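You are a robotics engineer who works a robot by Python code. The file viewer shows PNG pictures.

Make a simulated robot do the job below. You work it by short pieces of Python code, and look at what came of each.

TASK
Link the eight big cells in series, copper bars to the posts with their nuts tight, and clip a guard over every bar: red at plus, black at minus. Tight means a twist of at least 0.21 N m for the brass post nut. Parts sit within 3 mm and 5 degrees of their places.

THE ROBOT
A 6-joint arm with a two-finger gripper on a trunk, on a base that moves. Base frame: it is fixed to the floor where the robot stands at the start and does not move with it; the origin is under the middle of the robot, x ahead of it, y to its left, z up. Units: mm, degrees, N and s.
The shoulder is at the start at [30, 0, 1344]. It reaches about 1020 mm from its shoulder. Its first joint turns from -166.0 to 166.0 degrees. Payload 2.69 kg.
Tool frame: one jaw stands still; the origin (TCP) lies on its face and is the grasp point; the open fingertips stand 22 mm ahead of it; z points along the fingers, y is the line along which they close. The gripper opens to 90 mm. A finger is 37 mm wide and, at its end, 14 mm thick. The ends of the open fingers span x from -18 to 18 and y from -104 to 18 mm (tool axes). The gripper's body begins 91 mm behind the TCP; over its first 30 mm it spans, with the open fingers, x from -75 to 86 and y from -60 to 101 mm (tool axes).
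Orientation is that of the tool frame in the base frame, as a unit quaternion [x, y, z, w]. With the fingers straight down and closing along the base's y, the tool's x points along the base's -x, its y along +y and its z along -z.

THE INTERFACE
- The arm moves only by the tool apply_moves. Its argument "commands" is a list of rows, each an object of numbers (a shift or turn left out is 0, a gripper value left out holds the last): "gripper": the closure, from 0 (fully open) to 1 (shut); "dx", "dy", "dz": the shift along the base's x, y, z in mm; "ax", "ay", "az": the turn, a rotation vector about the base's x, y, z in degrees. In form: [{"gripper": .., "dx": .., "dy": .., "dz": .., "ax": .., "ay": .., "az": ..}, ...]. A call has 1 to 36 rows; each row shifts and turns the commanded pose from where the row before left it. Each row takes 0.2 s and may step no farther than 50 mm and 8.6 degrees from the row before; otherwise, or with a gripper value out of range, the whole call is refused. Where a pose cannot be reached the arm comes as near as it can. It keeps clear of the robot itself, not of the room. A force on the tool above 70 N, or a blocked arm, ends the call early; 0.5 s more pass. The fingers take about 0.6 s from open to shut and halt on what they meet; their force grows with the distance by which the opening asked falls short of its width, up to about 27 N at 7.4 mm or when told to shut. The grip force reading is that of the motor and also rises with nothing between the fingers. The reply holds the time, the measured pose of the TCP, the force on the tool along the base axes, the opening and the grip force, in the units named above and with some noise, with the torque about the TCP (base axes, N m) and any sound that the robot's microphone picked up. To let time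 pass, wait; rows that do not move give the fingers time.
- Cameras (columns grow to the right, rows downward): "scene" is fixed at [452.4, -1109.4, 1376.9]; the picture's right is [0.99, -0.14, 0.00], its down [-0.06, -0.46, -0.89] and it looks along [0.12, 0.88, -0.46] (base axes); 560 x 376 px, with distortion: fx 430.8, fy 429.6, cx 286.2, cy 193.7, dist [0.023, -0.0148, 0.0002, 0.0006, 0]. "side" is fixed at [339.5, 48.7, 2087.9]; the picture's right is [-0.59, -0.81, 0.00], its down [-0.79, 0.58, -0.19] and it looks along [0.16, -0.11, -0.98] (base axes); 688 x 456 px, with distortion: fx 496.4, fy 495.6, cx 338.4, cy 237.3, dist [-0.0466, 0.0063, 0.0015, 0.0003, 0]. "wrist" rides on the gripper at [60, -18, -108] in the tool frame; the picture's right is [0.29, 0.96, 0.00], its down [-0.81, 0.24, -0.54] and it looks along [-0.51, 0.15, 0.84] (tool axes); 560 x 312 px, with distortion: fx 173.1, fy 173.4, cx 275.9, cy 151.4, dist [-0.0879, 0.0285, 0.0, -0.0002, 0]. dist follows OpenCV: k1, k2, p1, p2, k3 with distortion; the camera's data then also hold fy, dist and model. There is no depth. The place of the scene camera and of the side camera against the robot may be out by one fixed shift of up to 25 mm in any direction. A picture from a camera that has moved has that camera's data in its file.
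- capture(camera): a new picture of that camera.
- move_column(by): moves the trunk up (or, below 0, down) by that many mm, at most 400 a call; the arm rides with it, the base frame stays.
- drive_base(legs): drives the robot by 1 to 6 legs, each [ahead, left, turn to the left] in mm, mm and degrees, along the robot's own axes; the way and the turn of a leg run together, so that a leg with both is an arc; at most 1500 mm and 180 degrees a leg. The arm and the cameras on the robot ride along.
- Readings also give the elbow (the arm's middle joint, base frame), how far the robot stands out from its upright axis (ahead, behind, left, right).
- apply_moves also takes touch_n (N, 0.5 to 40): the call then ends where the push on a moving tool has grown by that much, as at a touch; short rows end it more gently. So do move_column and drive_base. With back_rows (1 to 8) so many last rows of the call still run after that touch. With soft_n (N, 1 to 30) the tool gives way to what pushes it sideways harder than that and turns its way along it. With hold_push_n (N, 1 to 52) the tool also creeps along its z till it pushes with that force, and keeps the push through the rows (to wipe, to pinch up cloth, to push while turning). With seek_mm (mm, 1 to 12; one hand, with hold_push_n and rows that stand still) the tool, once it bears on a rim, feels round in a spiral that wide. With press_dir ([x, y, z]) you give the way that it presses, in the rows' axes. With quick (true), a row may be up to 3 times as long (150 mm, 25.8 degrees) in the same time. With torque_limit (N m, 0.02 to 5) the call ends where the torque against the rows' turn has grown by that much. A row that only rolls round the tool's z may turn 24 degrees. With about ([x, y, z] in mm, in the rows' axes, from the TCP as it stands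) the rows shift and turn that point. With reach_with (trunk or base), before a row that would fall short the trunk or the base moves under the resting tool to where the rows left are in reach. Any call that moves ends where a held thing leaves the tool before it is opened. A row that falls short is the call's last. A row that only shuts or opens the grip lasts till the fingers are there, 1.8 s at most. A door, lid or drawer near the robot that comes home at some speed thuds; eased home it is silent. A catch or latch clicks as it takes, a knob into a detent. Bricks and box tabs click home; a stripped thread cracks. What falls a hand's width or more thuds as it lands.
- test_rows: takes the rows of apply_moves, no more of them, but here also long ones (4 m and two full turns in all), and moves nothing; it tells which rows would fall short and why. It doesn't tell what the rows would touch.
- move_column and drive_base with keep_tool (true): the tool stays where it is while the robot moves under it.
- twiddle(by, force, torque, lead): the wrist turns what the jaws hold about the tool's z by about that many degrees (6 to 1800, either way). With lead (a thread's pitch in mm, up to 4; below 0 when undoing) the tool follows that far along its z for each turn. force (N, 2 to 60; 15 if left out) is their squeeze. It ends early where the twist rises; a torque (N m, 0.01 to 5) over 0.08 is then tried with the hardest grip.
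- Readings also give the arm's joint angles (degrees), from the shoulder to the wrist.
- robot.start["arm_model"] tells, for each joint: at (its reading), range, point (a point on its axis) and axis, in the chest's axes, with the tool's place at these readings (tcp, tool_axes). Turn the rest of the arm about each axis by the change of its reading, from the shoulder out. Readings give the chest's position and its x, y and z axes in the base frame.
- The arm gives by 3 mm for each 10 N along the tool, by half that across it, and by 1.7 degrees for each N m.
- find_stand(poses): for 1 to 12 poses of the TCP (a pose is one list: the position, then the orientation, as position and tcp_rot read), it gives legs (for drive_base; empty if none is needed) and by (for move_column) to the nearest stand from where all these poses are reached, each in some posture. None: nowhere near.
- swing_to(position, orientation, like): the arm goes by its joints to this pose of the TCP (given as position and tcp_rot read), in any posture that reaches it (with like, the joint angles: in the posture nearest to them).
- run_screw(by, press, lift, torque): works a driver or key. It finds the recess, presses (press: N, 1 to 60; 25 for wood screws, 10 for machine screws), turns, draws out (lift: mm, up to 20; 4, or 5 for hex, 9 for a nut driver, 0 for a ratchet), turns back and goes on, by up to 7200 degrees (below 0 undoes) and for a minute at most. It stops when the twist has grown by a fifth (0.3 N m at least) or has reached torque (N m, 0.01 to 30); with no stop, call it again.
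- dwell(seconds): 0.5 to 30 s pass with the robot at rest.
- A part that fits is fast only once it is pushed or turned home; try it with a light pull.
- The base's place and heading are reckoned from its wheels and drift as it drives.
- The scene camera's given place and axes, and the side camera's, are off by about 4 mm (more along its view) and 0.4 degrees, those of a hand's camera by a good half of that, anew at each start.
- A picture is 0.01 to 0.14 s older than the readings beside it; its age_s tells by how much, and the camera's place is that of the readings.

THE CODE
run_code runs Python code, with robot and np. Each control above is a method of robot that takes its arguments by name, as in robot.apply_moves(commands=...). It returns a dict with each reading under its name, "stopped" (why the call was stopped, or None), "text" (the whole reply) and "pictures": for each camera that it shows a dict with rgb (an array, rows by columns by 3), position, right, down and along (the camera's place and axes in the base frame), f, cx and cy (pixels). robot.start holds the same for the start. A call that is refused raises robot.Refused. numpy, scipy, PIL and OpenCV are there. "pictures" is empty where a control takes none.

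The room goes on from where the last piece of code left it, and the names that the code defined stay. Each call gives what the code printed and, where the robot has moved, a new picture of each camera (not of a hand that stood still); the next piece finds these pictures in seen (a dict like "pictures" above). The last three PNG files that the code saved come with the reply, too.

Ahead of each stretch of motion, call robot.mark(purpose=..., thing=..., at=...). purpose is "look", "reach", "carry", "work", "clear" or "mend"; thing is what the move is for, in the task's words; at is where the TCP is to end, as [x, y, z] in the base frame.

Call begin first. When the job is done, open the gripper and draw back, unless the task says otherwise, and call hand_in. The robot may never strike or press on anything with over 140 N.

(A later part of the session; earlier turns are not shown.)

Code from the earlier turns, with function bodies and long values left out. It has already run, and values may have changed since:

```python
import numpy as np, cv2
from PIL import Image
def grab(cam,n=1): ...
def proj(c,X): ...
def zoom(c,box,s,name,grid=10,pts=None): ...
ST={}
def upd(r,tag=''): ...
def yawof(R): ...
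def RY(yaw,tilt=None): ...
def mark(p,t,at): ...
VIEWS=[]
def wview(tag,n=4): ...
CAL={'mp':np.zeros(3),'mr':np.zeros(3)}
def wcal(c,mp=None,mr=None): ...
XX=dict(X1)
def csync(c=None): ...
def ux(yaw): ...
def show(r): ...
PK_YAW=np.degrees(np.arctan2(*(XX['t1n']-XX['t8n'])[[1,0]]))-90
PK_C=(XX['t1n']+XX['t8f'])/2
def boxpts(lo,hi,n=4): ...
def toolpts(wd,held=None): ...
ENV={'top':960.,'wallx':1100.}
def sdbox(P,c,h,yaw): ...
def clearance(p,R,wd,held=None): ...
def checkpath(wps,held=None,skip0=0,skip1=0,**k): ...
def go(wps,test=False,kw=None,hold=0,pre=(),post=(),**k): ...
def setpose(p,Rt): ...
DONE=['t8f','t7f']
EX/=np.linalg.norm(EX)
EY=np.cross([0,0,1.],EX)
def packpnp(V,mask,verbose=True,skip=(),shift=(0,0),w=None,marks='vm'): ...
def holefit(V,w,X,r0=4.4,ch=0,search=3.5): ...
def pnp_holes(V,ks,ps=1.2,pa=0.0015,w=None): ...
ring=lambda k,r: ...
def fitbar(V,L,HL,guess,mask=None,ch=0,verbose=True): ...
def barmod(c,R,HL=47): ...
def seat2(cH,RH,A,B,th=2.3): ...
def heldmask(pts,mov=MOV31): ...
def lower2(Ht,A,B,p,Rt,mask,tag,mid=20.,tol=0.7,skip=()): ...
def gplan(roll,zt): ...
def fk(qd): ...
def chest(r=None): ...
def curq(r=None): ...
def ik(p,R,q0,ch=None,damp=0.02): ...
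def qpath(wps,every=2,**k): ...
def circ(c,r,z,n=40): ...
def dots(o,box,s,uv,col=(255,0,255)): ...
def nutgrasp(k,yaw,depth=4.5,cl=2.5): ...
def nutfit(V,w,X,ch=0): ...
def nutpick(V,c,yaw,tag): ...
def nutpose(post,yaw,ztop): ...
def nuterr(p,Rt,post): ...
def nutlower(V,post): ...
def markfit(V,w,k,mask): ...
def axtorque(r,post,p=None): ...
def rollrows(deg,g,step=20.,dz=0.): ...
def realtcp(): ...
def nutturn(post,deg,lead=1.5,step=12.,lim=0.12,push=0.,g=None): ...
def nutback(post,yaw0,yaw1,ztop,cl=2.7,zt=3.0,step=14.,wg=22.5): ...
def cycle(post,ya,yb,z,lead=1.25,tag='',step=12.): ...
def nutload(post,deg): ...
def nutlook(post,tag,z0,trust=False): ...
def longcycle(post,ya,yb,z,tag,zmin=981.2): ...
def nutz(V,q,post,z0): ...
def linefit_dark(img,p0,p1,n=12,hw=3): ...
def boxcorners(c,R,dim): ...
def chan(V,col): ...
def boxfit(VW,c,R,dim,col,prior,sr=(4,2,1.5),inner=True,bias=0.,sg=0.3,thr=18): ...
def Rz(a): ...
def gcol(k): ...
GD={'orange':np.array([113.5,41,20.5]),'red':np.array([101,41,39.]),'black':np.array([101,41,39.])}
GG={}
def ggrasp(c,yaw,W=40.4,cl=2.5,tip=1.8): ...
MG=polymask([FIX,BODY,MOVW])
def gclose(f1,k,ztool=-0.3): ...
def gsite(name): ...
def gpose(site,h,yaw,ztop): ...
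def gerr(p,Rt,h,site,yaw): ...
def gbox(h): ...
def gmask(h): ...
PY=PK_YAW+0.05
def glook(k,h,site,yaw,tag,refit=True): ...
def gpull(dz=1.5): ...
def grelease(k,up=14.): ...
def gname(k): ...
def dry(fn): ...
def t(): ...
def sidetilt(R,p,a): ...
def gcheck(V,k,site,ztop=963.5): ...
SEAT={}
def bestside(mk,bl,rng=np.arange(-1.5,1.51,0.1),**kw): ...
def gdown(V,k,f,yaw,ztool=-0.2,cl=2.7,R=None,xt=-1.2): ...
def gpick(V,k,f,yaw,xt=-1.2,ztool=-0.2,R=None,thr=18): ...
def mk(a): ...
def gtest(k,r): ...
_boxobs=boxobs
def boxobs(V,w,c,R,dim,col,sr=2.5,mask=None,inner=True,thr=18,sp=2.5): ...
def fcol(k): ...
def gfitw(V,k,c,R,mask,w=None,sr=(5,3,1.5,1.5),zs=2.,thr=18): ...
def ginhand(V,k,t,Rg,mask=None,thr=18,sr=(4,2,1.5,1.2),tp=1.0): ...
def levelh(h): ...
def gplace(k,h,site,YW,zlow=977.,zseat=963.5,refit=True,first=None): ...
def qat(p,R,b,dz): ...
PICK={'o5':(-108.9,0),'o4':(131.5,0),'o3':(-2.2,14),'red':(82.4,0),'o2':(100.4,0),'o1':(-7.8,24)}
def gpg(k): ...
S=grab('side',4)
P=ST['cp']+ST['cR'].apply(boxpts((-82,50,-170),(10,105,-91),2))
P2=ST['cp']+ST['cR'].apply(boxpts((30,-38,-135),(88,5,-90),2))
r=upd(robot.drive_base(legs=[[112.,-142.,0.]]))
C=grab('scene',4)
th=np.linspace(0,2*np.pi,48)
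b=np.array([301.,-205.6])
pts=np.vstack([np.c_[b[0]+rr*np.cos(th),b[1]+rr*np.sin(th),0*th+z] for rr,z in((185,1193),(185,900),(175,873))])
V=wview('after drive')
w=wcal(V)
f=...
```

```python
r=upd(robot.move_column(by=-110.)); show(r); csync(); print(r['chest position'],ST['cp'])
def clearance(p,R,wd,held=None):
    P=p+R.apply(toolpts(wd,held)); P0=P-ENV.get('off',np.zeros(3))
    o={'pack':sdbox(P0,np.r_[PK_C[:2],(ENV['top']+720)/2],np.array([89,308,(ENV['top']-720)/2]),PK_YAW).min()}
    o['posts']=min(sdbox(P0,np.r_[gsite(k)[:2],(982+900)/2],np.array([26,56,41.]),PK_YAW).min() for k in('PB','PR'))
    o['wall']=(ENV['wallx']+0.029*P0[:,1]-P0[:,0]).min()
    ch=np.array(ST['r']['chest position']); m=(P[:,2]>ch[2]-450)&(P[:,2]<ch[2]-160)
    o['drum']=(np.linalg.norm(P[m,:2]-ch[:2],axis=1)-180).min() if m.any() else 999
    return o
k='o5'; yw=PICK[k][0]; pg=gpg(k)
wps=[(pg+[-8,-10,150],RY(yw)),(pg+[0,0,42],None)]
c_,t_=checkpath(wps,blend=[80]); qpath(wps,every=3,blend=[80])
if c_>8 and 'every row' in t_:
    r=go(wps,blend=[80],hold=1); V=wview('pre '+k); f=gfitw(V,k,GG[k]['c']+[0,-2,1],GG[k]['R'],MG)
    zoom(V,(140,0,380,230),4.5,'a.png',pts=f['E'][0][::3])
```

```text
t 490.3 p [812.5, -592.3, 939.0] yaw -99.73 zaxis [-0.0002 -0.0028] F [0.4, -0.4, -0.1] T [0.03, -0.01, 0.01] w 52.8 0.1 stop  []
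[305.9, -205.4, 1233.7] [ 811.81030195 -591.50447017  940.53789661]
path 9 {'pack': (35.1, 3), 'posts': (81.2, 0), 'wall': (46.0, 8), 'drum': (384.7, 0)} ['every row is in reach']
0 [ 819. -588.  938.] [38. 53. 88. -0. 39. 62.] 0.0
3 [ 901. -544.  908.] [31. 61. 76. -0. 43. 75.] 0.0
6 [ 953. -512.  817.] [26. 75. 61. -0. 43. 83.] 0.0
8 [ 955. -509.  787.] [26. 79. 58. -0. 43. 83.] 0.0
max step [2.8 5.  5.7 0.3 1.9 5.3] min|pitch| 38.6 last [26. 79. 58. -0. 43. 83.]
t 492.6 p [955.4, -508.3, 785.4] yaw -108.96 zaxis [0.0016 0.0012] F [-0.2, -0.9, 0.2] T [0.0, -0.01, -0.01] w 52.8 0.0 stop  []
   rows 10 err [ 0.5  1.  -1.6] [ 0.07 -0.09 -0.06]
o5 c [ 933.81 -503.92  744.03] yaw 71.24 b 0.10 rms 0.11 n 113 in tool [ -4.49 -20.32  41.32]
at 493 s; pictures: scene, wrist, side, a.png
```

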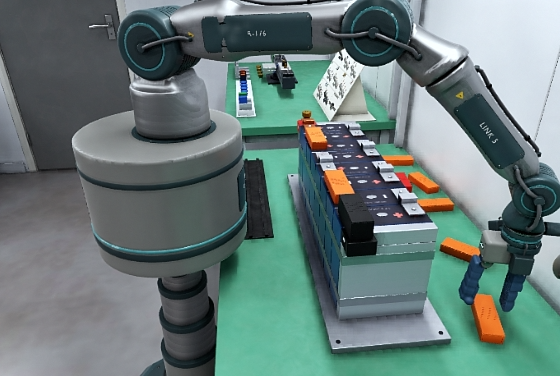

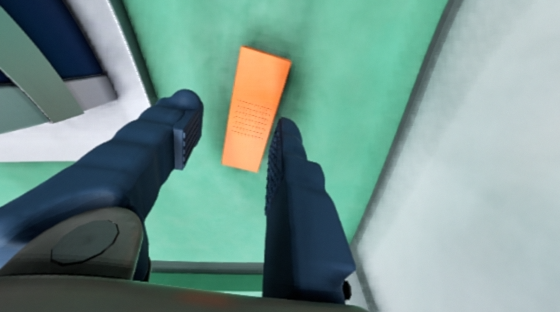

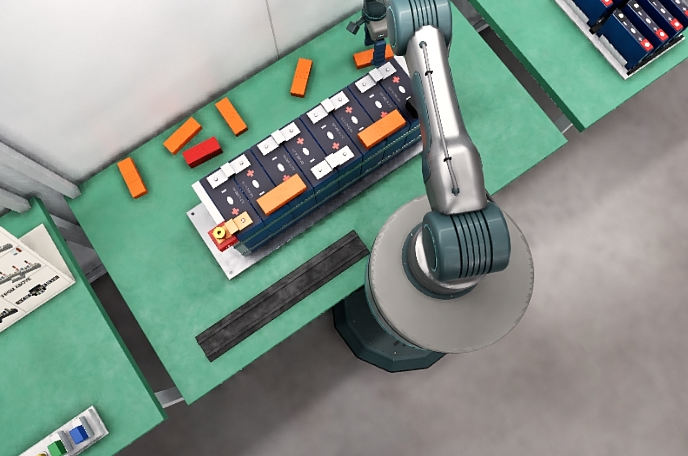

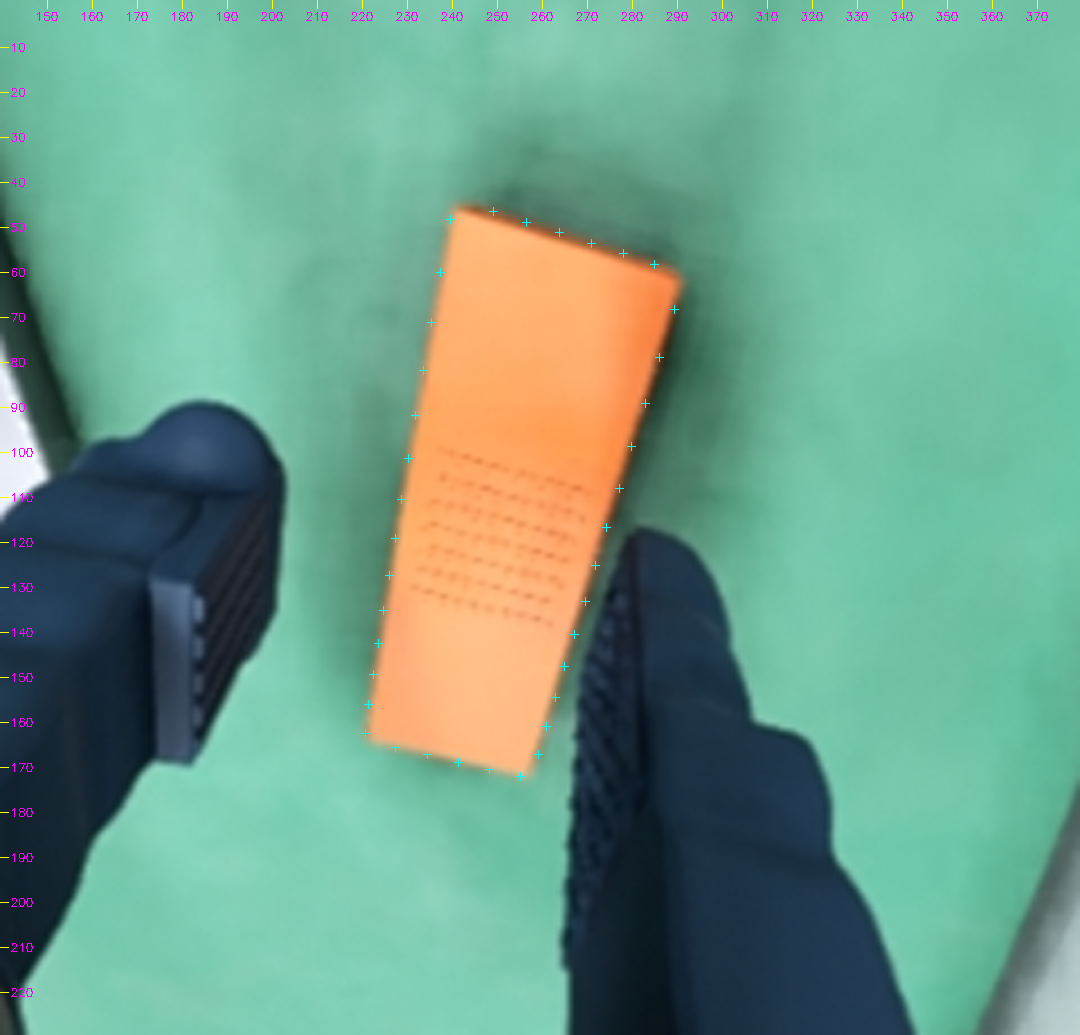

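```python
h=gpick(V,k,f,f['yaw']-180,ztool=0.5)
ENV['ps']=2.5; ENV['pa']=0.003
def gcarry(k,h,site,YW,ztop=993.,away=(0,0),zc=1018.,run=True,mid=None):
    h=levelh(h); pt,Rp=gpose(site,h,YW,ztop); p0=ST['cp']
    y0=yawof(ST['cR']); dy=(YW-y0+180)%360-180
    up=np.r_[p0[:2]+away,zc]
    wps=[(p0+[away[0]*0.3,away[1]*0.3,90],None),(up,RY(y0+dy*(0.25 if mid is None else mid))),(np.r_[pt[:2],max(zc,pt[2]+18)],Rp),(pt,None)]
    bl=[40,75,20]
    c_,t_=checkpath(wps,held=gbox(h),skip1=2,blend=bl,v=38,acc=11); qpath(wps,every=0,blend=bl,v=38,acc=11)
    if not(run and c_>4 and 'every row' in t_): return None
    mark('carry',gname(k),pt-[0,0,30]); r=go(wps,blend=bl,v=38,acc=11,hold=1); assert not r['stopped']
    V,h,e,rot,q,D=glook(k,h,site,YW,'hover')
    zoom(V,(100,0,460,260),3.5,'b.png',pts=np.vstack([proj(q,[XX[j] for j in D]),h['E'][0][::3]])); return h,e,D
site='b7'; YW=PY-90
o=gcarry(k,h,site,YW,away=(-20,20))
```

```text
t 495.0 p [957.2, -511.6, 744.3] yaw -108.96 zaxis [0.0016 0.0012] F [-0.2, 0.0, 0.0] T [-0.04, -0.02, 0.03] w 52.8 0.1 stop  []
   cam tool [ 956.08 -510.98  744.52] yaw -108.93 [0.0048 0.001 ]
o5 c [ 934.34 -504.65  744.25] yaw 71.27 b 0.02 rms 0.13 n 114 in tool [ -1.06 -22.62   0.17]
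t 496.5 p [954.7, -512.9, 744.5] yaw -108.96 zaxis [-0.0023  0.0033] F [0.0, 0.3, 0.0] T [-0.02, 0.01, 0.0] w 38.5 23.9 stop  ['mean force: [-0.22, 0.39, 0.51]']
   cam tool [ 954.48 -511.23  742.78] yaw -108.98 [-0.0011  0.0052]
in hand [ -0.57 -19.3    0.4 ] rot [ 0.25 -0.16 -0.17] b -0.00 rms 0.09 n 97 sd [0.06 0.04 0.16 0.38 0.15 0.04]
path 15 {'pack': (27.4, 12), 'posts': (73.5, 12), 'wall': (46.7, 0), 'drum': (304.1, 12)} ['every row is in reach']
max step [1.2 5.3 8.  0.2 4.  2.5] min|pitch| 30.8 last [ 20.  37. 112.   0.  31.  71.]
t 500.0 p [807.1, -383.7, 996.3] yaw -91.78 zaxis [ 0.0028 -0.0029] F [-0.2, 0.6, -0.3] T [0.0, -0.02, 0.0] w 38.5 24.1 stop  []
   rows 16 err [-0.2 -0.6  2.9] [-0.33 -0.11  0.09]
in hand [ -0.37 -19.27   0.24] rot [ 0.25 -0.15 -0.2 ] b -0.02 rms 0.13 n 97 sd [0.06 0.04 0.15 0.32 0.14 0.04]
pnp [ 803.29 -380.4   995.19] yaw -91.94 [ 0.0005 -0.0007] e [-3.24  1.54 -1.25] [-0.   -0.02 -0.06] rms 0.04 v7 x7
guard rim - site [-4.07  2.85] top z 994.95 rot needed [ 0.18 -0.23  0.03]
at 500 s; pictures: scene, wrist, side, a.png, b.png
```

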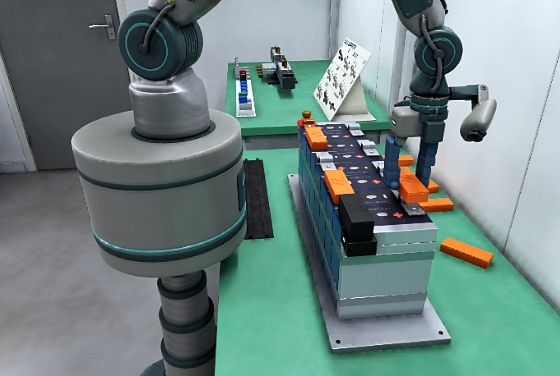

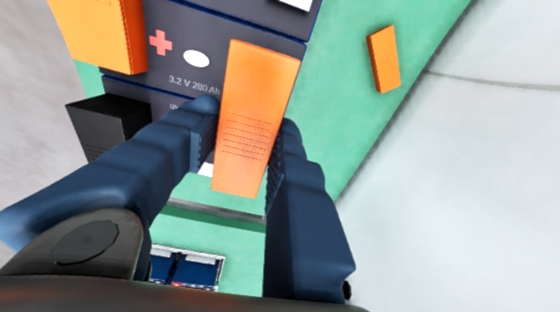

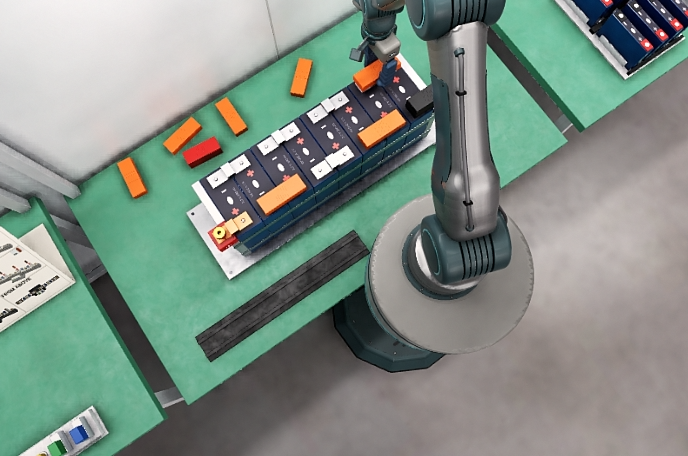

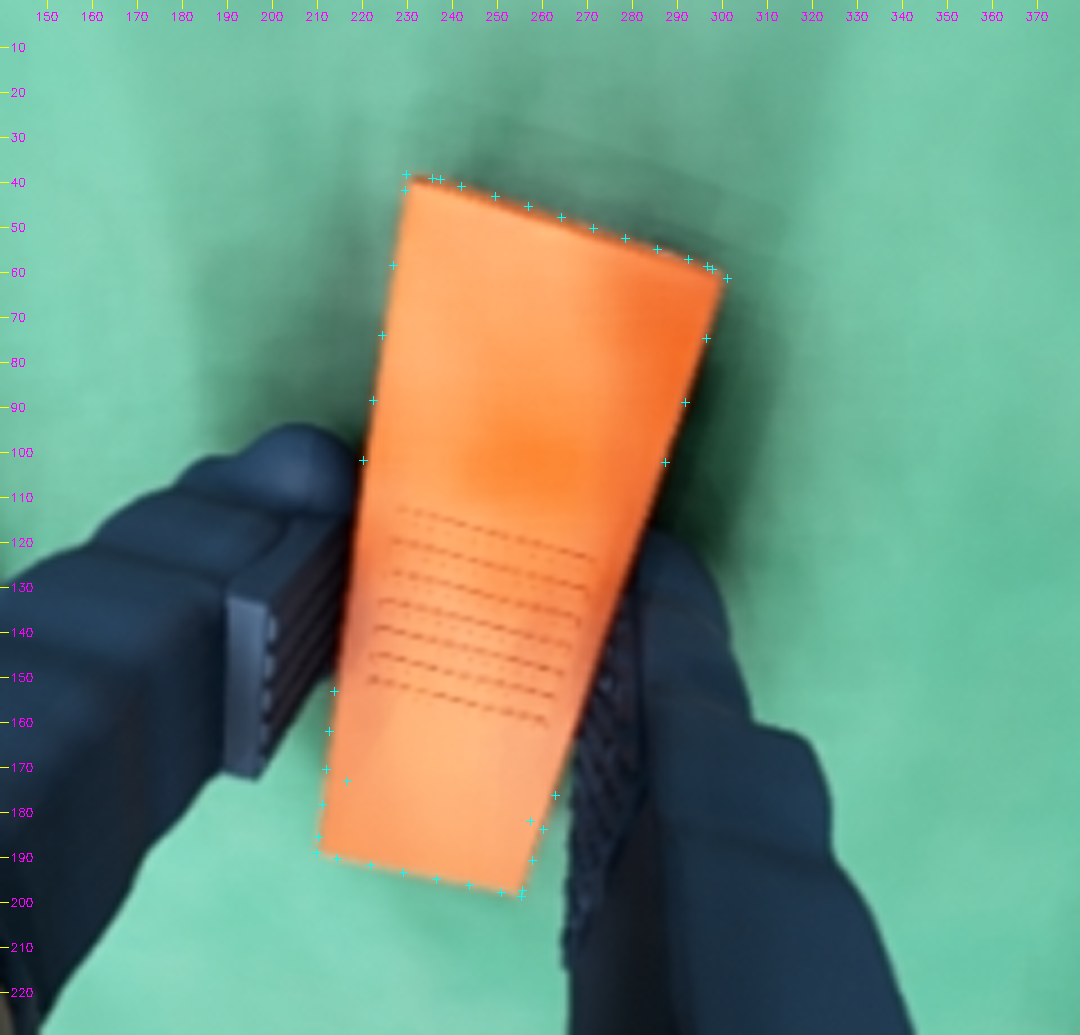

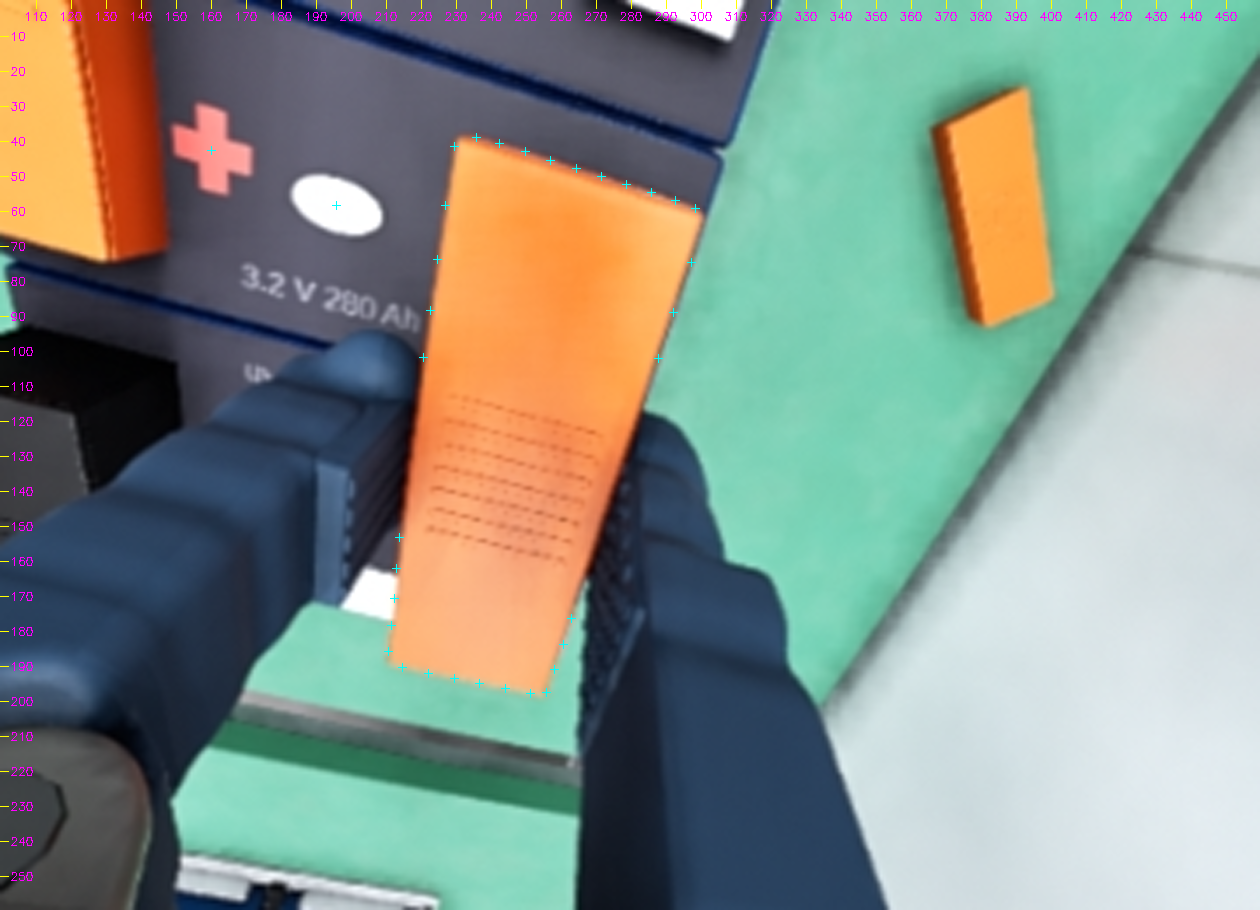

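```python
h,e,D=o; V=VIEWS[-1]; p,Rt,q,D=packpnp(V,gmask(h),skip=DONE)
c5=gsite('b5'); P=[c5+a*16*EX-53*EY+[0,0,2.4] for a in(-1,1)]
c6=boxcorners(SEAT['b6']['c'],SEAT['b6']['R'],GD['orange'])
a=zoom(V,(260,0,340,60),9,None,pts=proj(q,P)); b=zoom(V,(90,30,170,90),9,None,pts=proj(q,c6)); Image.fromarray(np.hstack([b,a])).save('a.png')
```

```text
pnp [ 803.29 -380.4   995.19] yaw -91.94 [ 0.0005 -0.0007] e [-3.24  1.54 -1.25] [-0.   -0.02 -0.06] rms 0.04 v7 x7
at 500 s; pictures: a.png
```

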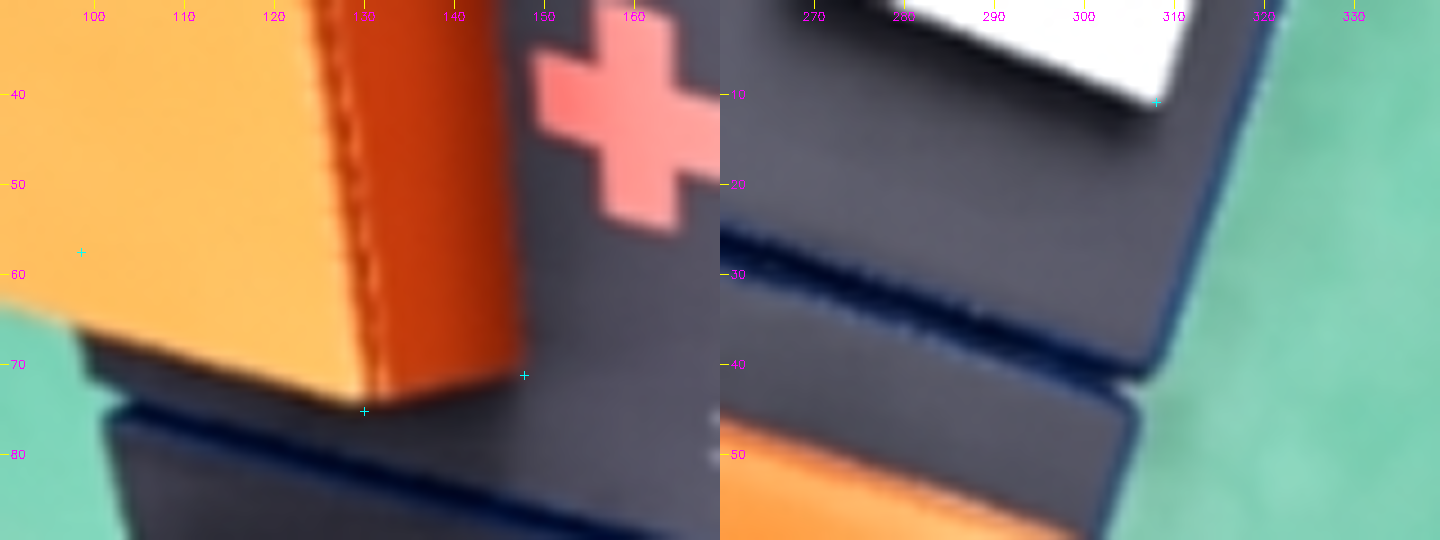

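```python
ODO=np.array([-3.4,0.3,-0.5]); _grab=grab
def grab(cam,n=1):
    q=_grab(cam,n)
    if cam=='wrist': q['position']=np.array(q['position'],float)+ODO
    return q
ENV['ps']=1.6; ENV['pa']=0.002
setpose(p,Rt)
ok,h,r=gplace(k,h,site,YW,first=True)
```

```text
guard rim - site [-4.    2.85] top z 994.95 rot needed [ 0.19 -0.03  0.03]
t 501.2 p [812.0, -387.6, 977.7] yaw -91.78 zaxis [ 0.0014 -0.0014] F [-0.2, 0.1, -0.9] T [-0.01, 0.01, 0.0] w 38.5 24.2 stop  []
   cam tool [ 806.7  -385.68  977.27] yaw -91.92 [ 0.0002 -0.001 ]
pnp [ 808.25 -383.6   977.15] yaw -91.98 [ 0.0004 -0.0009] e [ 1.55  2.08 -0.12] [ 0.01 -0.01 -0.06] rms 0.04 v7 x7
guard rim - site [ 0.97 -0.34] top z 976.90 rot needed [ 0.2  -0.03  0.08]
t 503.9 p [810.3, -386.7, 964.6] yaw -91.94 zaxis [0.0014 0.0014] F [-0.5, -1.2, 1.1] T [0.12, -0.02, 0.04] w 38.5 23.9 stop stopped in row 10: the force on the tool changed by as much as was asked; the commanded pose now lies on the r ['heard: snap']
   cam tool [ 806.44 -384.97  963.47] yaw -91.88 [0.0011 0.0008]
t 504.8 p [810.3, -386.7, 964.6] yaw -91.94 zaxis [0.0029 0.0028] F [-0.2, -2.5, -1.9] T [0.1, -0.02, 0.02] w 38.5 23.9 stop  ['mean force: [-0.78, -1.6, -1.75]']
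   cam tool [ 806.37 -384.98  963.48] yaw -91.87 [0.0013 0.0007]
t 505.7 p [810.2, -386.7, 964.6] yaw -91.94 zaxis [0.0029 0.0028] F [-1.1, -1.1, -5.2] T [0.06, -0.06, 0.01] w 38.5 23.6 stop  ['mean force: [-1.06, -1.8, -5.05]']
   cam tool [ 806.4  -384.99  963.49] yaw -91.87 [0.0015 0.0006]
PULL [-1.06, -1.8, -5.05] holds
pnp [ 807.52 -383.39  964.13] yaw -91.98 [0.0018 0.0006] e [1.12 1.59 0.65] [ 0.   -0.02 -0.11] rms 0.05 v7 x7 m7
guard rim - site [ 0.27 -0.1 ] top z 963.86 rot needed [0.11 0.05 0.07]
snap True holds True
at 506 s; pictures: scene, wrist, side, a.png
```

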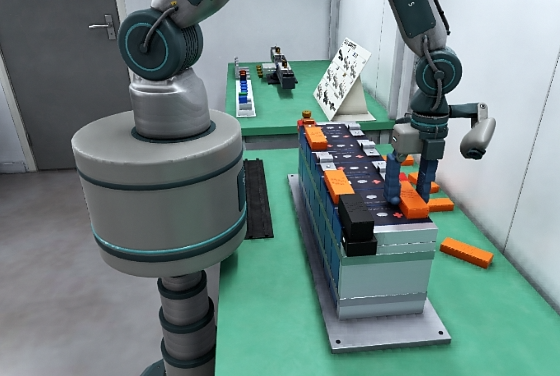

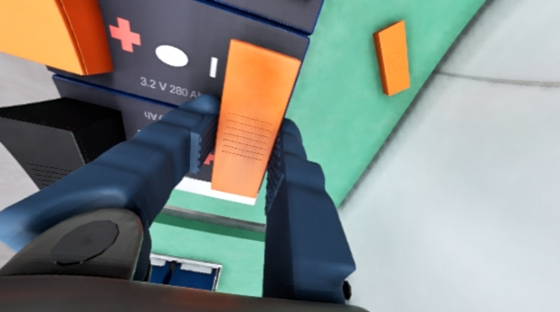

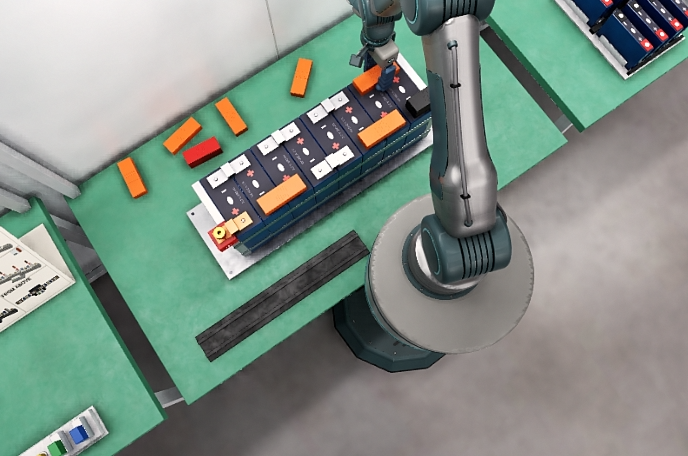

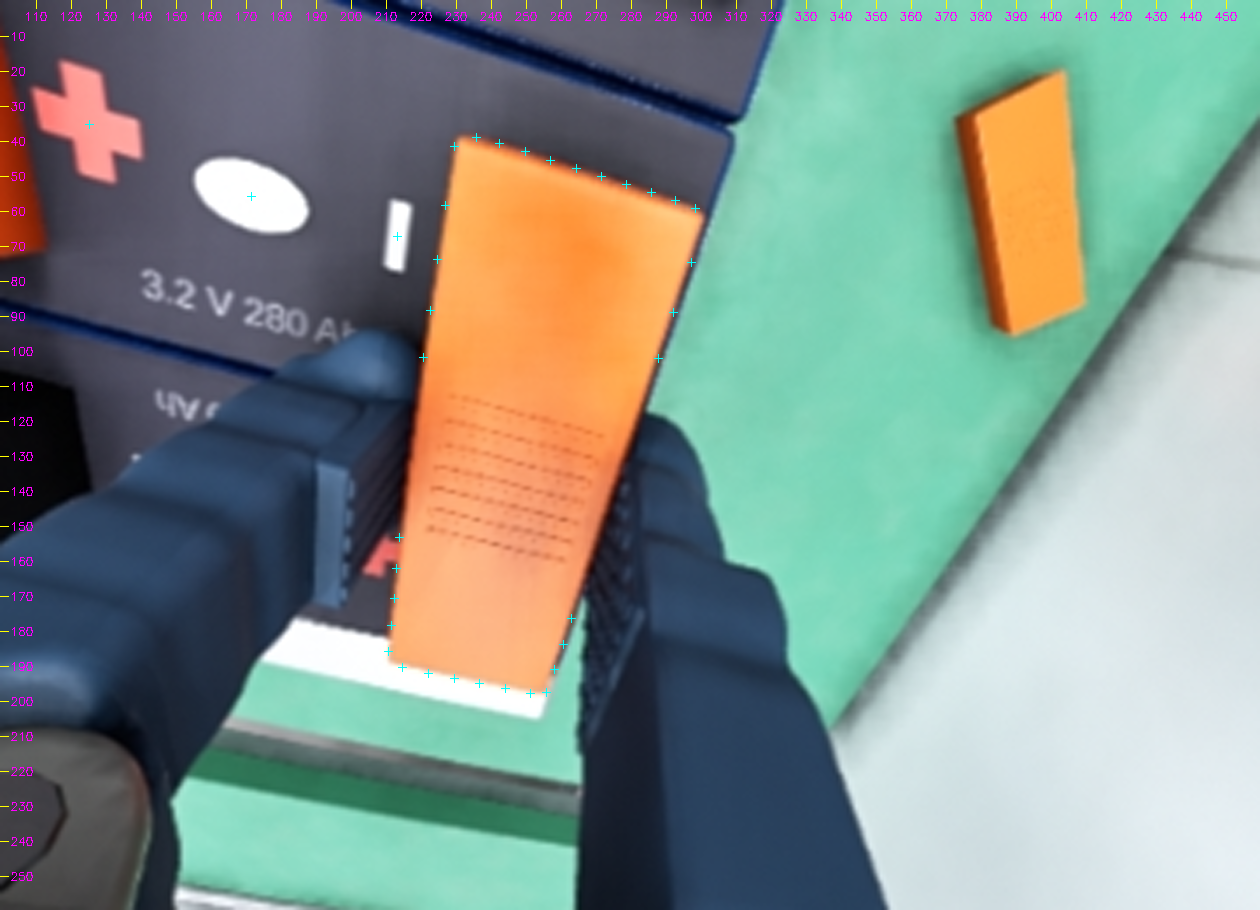

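```python
def gtest(k,r):
    Fz=r['wrist_force'][2]; mark('work',gname(k),ST['cp']+[0,0,1])
    r=gpull(float(np.clip((3.0+Fz)*0.3,0.3,3.))); mf=r['mean force']
    if 'pop' not in r['text'] and mf[2]>-1.4:
        r=gpull(float(np.clip((2.6+mf[2])*0.25,0.3,1.2))); mf=r['mean force']
    ok='pop' not in r['text'] and mf[2]<-1.4; print('PULL',mf,'holds' if ok else 'NOT HELD'); return ok,r
def greach(k,zc=1012.,frac=0.55,inset=14.,run=True,up=36.,minc=4):
    yw=PICK[k][0]; pg=gpg(k); p0=ST['cp']; y0=yawof(ST['cR']); dy=(yw-y0+180)%360-180
    m=np.r_[p0[:2]+(pg[:2]-[inset,0]-p0[:2])*frac,zc]
    wps=[(p0+[0,0,up],None),(m,RY(y0+dy*0.8)),(np.r_[pg[:2]-[inset,0],zc-45],RY(yw)),(pg+[-2,0,110],None),(pg+[0,0,42],None)]
    bl=[22,80,60,40]
    c_,t_=checkpath(wps,skip0=1,blend=bl); qpath(wps,every=0,blend=bl)
    if not(run and c_>minc and 'every row' in t_): return None
    mark('reach',gname(k),pg); r=go(wps,blend=bl,hold=1); assert not r['stopped'],r['text']
    V=wview('pre '+k); f=gfitw(V,k,GG[k]['c']+[0,0,0.7],GG[k]['R'],MG,sr=(7,4,2,1.5))
    zoom(V,(100,0,460,260),3.5,'a.png',pts=f['E'][0][::3]); return V,f
def gdone(k,site,ztop=963.5):
    r=grelease(k); assert 'pop' not in r['text']; V=wview('after '+k); csync(V)
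    try: SEAT[site]=gcheck(V,k,site,ztop)
    except Exception as ex: print('check failed',ex)
gdone('o5','b7')
k='o3'; o=greach(k)
```

```text
t 508.1 p [812.8, -387.3, 978.2] yaw -91.94 zaxis [0.0014 0.0014] F [1.8, -0.1, 0.2] T [0.03, 0.03, -0.03] w 52.9 0.1 stop  []
pnp [ 810.27 -383.72  979.56] yaw -91.95 [-0.0003  0.0017] e [1.89 0.97 0.96] [ 0.01  0.   -0.06] rms 0.05 v7 m7
SEATED o5 b7 off [ 0.32 -0.37  0.07] top 963.57 rot [ 0.69 -0.69 -0.09] rms 0.19 n 109
path 21 {'pack': (24.4, 1), 'posts': (49.8, 1), 'wall': (23.6, 20), 'drum': (279.6, 1)} ['every row is in reach']
max step [3.2 5.4 6.8 0.3 2.7 5.8] min|pitch| 30.8 last [-15.  81.  54.  -0.  45.  17.]
t 513.3 p [1017.0, -33.4, 787.6] yaw -2.18 zaxis [0.0001 0.006 ] F [-0.5, 0.2, 0.2] T [-0.01, -0.01, 0.01] w 52.9 0.2 stop  []
   rows 22 err [ 5.5 -2.2  0.6] [ 0.34 -0.01  0.02]
o3 c [1023.8   -54.61  742.19] yaw -2.09 b 0.14 rms 0.18 n 111 in tool [-13.1  -20.91  44.82]
at 513 s; pictures: scene, wrist, side, a.png
```

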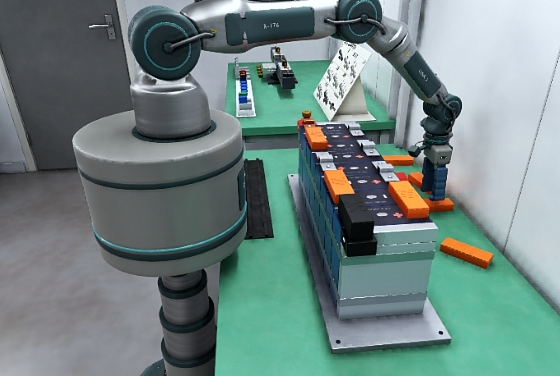

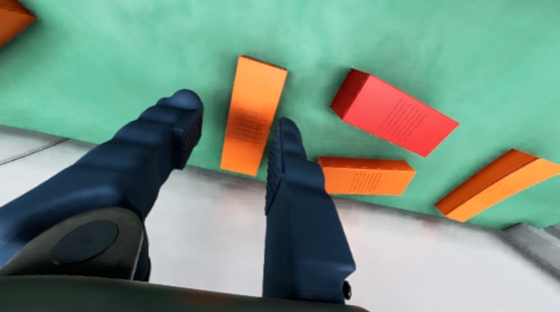

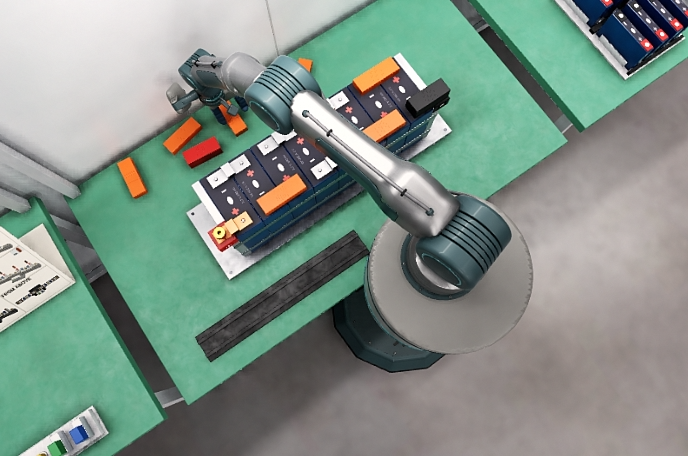

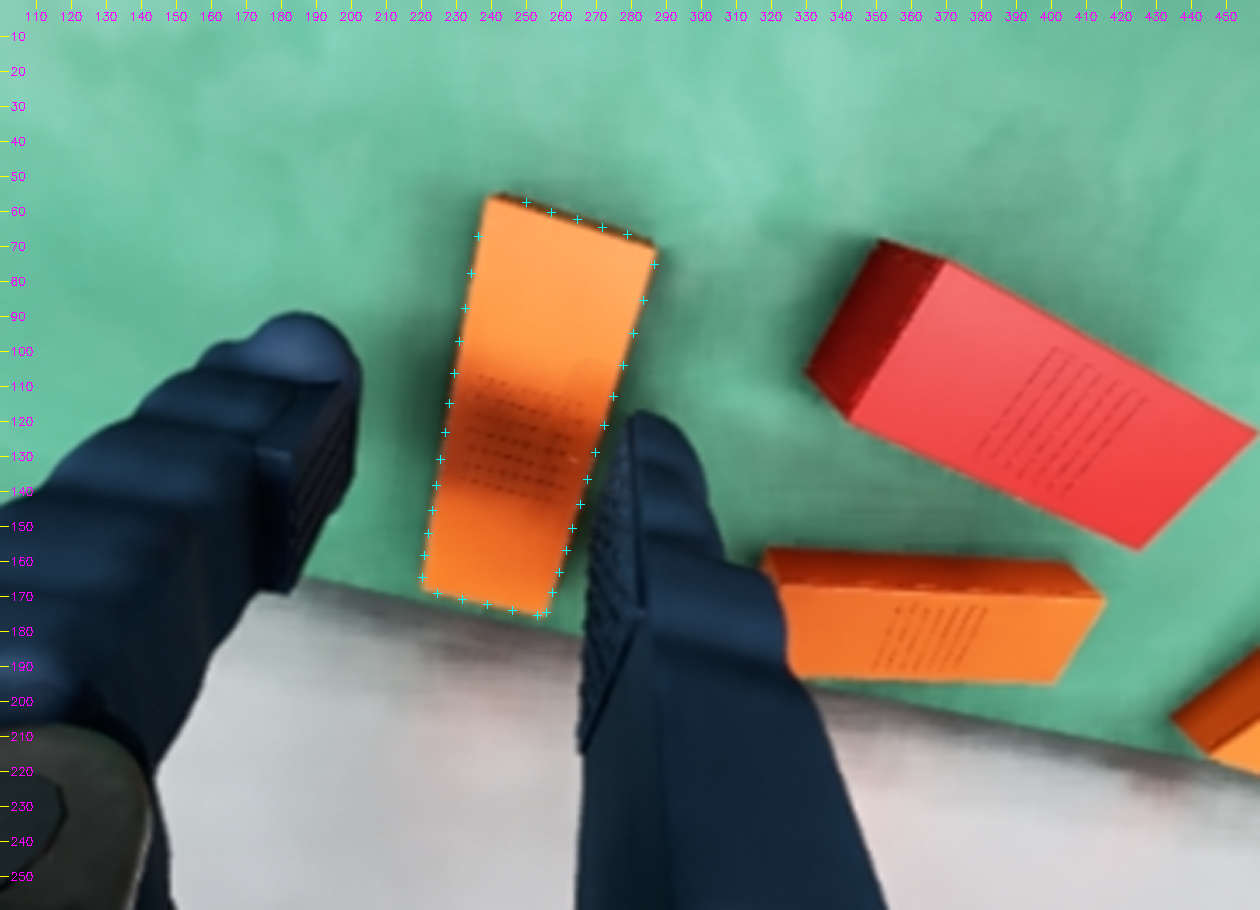

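```python
def boxobs(V,w,c,R,dim,col,sr=2.5,mask=None,inner=True,thr=18,sp=2.5):
    if not col.endswith('top'): return _boxobs(V,w,c,R,dim,col,sr,mask,inner,thr,sp)
    d0=np.r_[dim[:2],1e-3]; o=(w['position']-c)@R; near=(3,0) if o[0]>0 else (1,2); out=[]
    for a in _boxobs(V,w,c,R,d0,col[:-3],sr,mask,False,thr,sp):
        e=tuple(i%4 for i in a[4])
        if e!=near and e[0]!=e[1]: out.append((np.r_[a[0][:2],0],a[1],a[2],1,e))
    for a in _boxobs(V,w,c,R,d0,'lum',min(sr,3),mask,False,8,sp):
        e=tuple(i%4 for i in a[4])
        if e==near: out.append((np.r_[a[0][:2],0],a[1],a[2],2,e))
    return out
TOPM={'black','red','o3','o1'}
def fcol(k): return gcol(k)+'top' if k in TOPM else gcol(k)
V,f=o; f=gfitw(V,k,np.r_[f['c'][:2],744.],f['R'],MG,sr=(3,2,1.5))
for j in('red','o2'):
    fj=boxfit([(V,wcal(V),MG)],GG[j]['c']+[0,0,0.7*(j!='red')],GG[j]['R'],GD[gcol(j)],gcol(j),[5,5,.01,.01,.01,5,2,2,2,.05],sr=(5,3,1.5)); print(j,fj['c'].round(1),round(fj['yaw'],2),fj['dim'].round(2),round(fj['rms'],2))
h=gpick(V,k,f,f['yaw'],xt=-13.,ztool=0.5)
```

```text
o3 c [1022.82  -54.54  743.21] yaw -2.10 b 0.08 rms 0.12 n 114 in tool [-12.1  -20.87  43.8 ]
red [975.9  71.8 761.7] 82.45 [100.68  39.53  38.06] 0.13
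o2 [1057.9   92.   743.9] -79.4 [113.93  40.    21.51] 0.12
t 515.5 p [1015.9, -30.9, 744.2] yaw -2.18 zaxis [-0.0019  0.006 ] F [0.6, -0.5, -0.2] T [-0.03, -0.01, -0.02] w 52.9 0.0 stop  []
   cam tool [1010.83  -31.82  744.01] yaw -2.11 [-0.0027  0.0046]
o3 c [1023.    -54.07  744.26] yaw -2.09 b -0.01 rms 0.15 n 112 in tool [-12.98 -21.78  -0.38]
t 516.9 p [1015.8, -32.7, 742.4] yaw -2.06 zaxis [0.002 0.002] F [0.3, -0.4, -0.2] T [0.0, 0.01, 0.01] w 38.8 24.8 stop  ['mean force: [-0.16, -0.18, 0.11]']
   cam tool [1010.88  -32.47  744.32] yaw -2.23 [ 0.0021 -0.0002]
in hand [-13.02 -19.27  -0.43] rot [0.32 0.22 0.09] b -0.02 rms 0.10 n 95 sd [0.06 0.04 0.2  0.37 0.13 0.04]
at 517 s; pictures: scene, wrist, side, a.png
```

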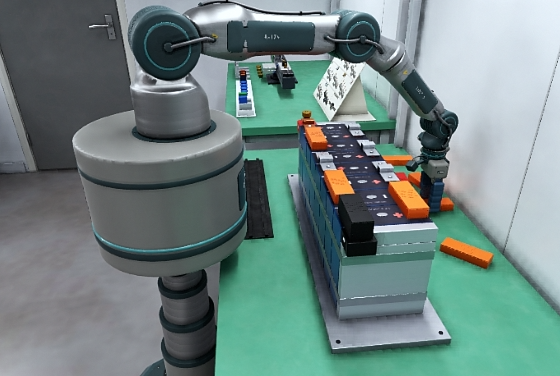

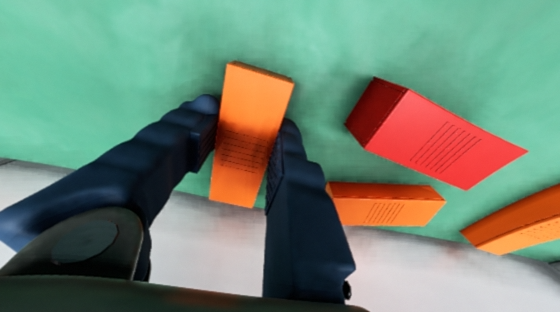

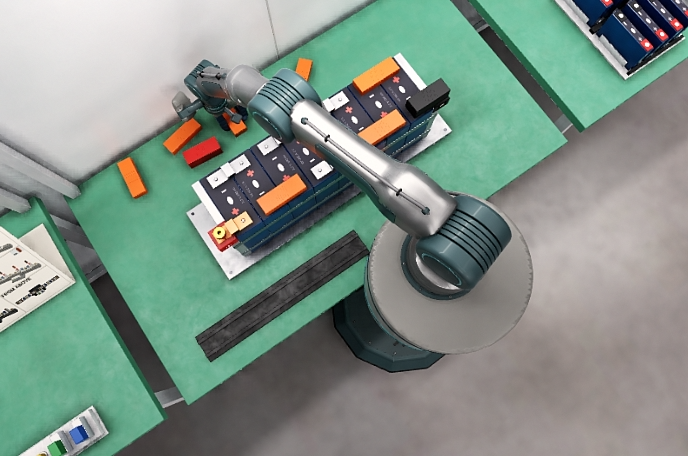

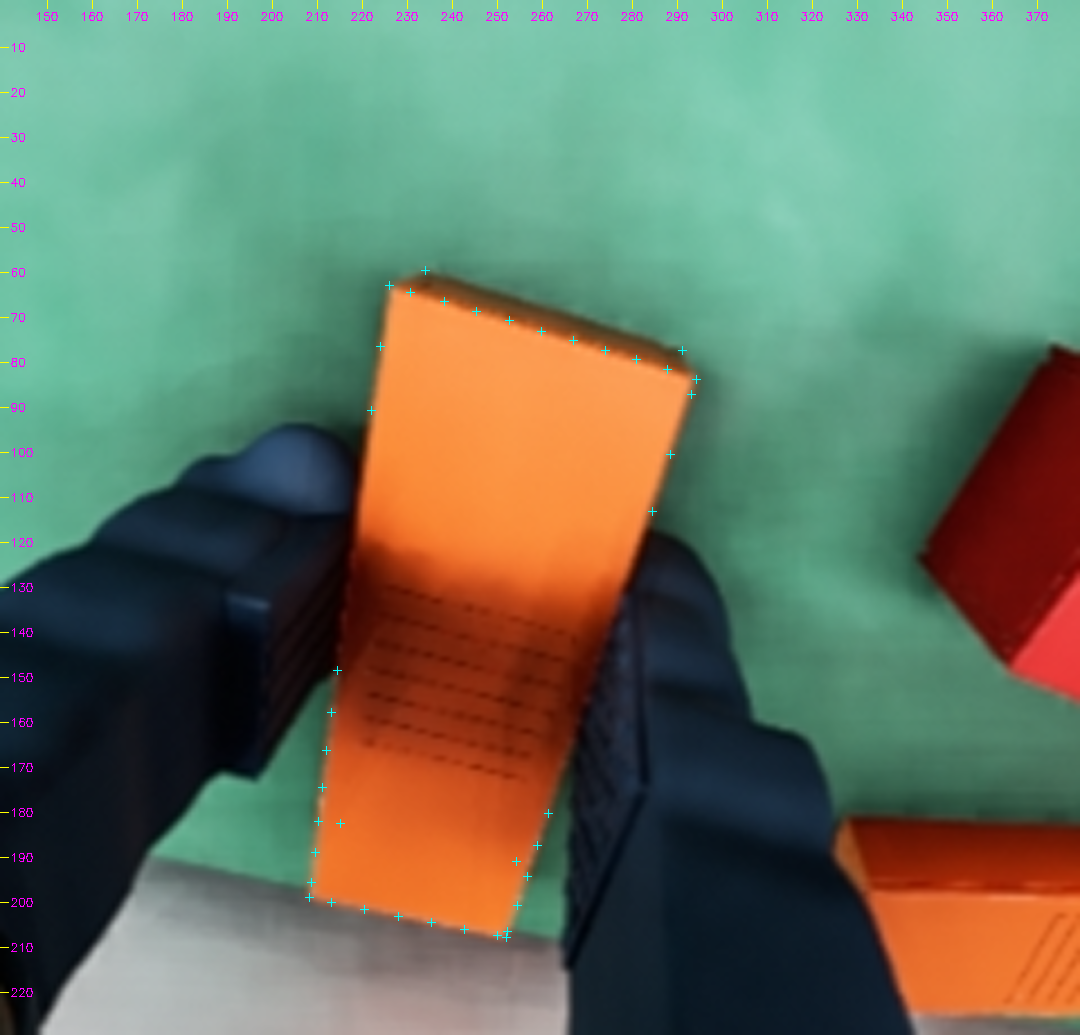

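```python
site='b3'; YW=PY+90
o=gcarry(k,h,site,YW,away=(-45,-8),mid=0.45)
if o:
    h,e,D=o
    if len(D)>=2 and np.abs(e[:2]).max()<5: ok,h,r=gplace(k,h,site,YW,first=True)
```

```text
path 19 {'pack': (26.7, 16), 'posts': (125.5, 16), 'wall': (25.2, 0), 'drum': (275.7, 16)} ['every row is in reach']
max step [0.4 5.  6.3 0.2 3.2 7.9] min|pitch| 25.5 last [-12.  33. 121.   0.  26. -76.]
t 521.4 p [781.4, -109.8, 992.4] yaw 88.54 zaxis [-0.0056  0.0057] F [0.1, -0.5, -0.4] T [0.0, -0.02, 0.01] w 38.8 23.6 stop  []
   rows 20 err [ 4.2 -1.8 -0.1] [0.11 0.26 0.16]
in hand [-13.56 -19.34   2.87] rot [ 0.35  1.44 -0.02] b 0.04 rms 0.20 n 89 sd [0.07 0.05 0.23 0.32 0.15 0.05]
pnp [ 778.55 -109.29  992.69] yaw 88.51 [-0.0061  0.0051] e [ 1.07  0.51 -0.31] [ 0.1  -0.01  0.01] rms 0.09 m1 v4 m4 x5
guard rim - site [ 1.36 -1.18] top z 989.77 rot needed [ 1.16 -0.04 -0.24]
guard rim - site [ 1.26 -1.17] top z 989.77 rot needed [ 1.15 -0.32 -0.24]
t 522.4 p [779.7, -108.9, 979.8] yaw 88.54 zaxis [-0.0039  0.0241] F [0.1, 0.5, -0.7] T [0.02, 0.01, 0.0] w 38.8 24.2 stop  []
   cam tool [ 777.3  -109.02  979.65] yaw 88.46 [-0.0038  0.0225]
pnp [ 777.53 -108.92  979.42] yaw 88.48 [-0.0043  0.0221] e [ 0.23  0.1  -0.24] [-0.02  0.03  0.02] rms 0.10 m1 v4 m4 x5
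guard rim - site [ 0.28 -0.39] top z 976.76 rot needed [ 0.17 -0.21 -0.21]
t 524.6 p [779.5, -107.9, 965.9] yaw 88.54 zaxis [0.0032 0.0311] F [-2.2, 2.3, 3.8] T [0.27, -0.22, 0.01] w 38.8 23.7 stop  ['heard: snap']
   cam tool [ 775.5  -107.08  964.21] yaw 88.49 [0.0038 0.0286]
t 525.5 p [779.5, -107.9, 965.9] yaw 88.54 zaxis [0.0032 0.0311] F [-1.4, -0.8, 1.0] T [0.29, -0.35, -0.04] w 38.8 24.4 stop  ['mean force: [-1.15, 0.81, 0.74]']
   cam tool [ 775.48 -107.13  964.19] yaw 88.50 [0.0037 0.0282]
t 526.4 p [779.5, -107.9, 965.9] yaw 88.54 zaxis [0.0004 0.0283] F [-2.4, -0.7, -1.8] T [0.23, -0.27, -0.04] w 38.8 24.3 stop  ['mean force: [-0.52, 0.2, -3.26]']
   cam tool [ 774.63 -108.28  964.88] yaw 88.51 [-0.0013  0.0268]
PULL [-0.52, 0.2, -3.26] holds
pnp [ 777.15 -107.77  964.7 ] yaw 88.50 [-0.0018  0.0272] e [ 2.51  0.51 -0.18] [ 0.02  0.03 -0.01] rms 0.10 m1 v4 m4 x5
guard rim - site [-0.04  0.89] top z 962.15 rot needed [-0.12 -0.07 -0.23]
snap True holds True
at 526 s; pictures: scene, wrist, side, b.png, a.png
```

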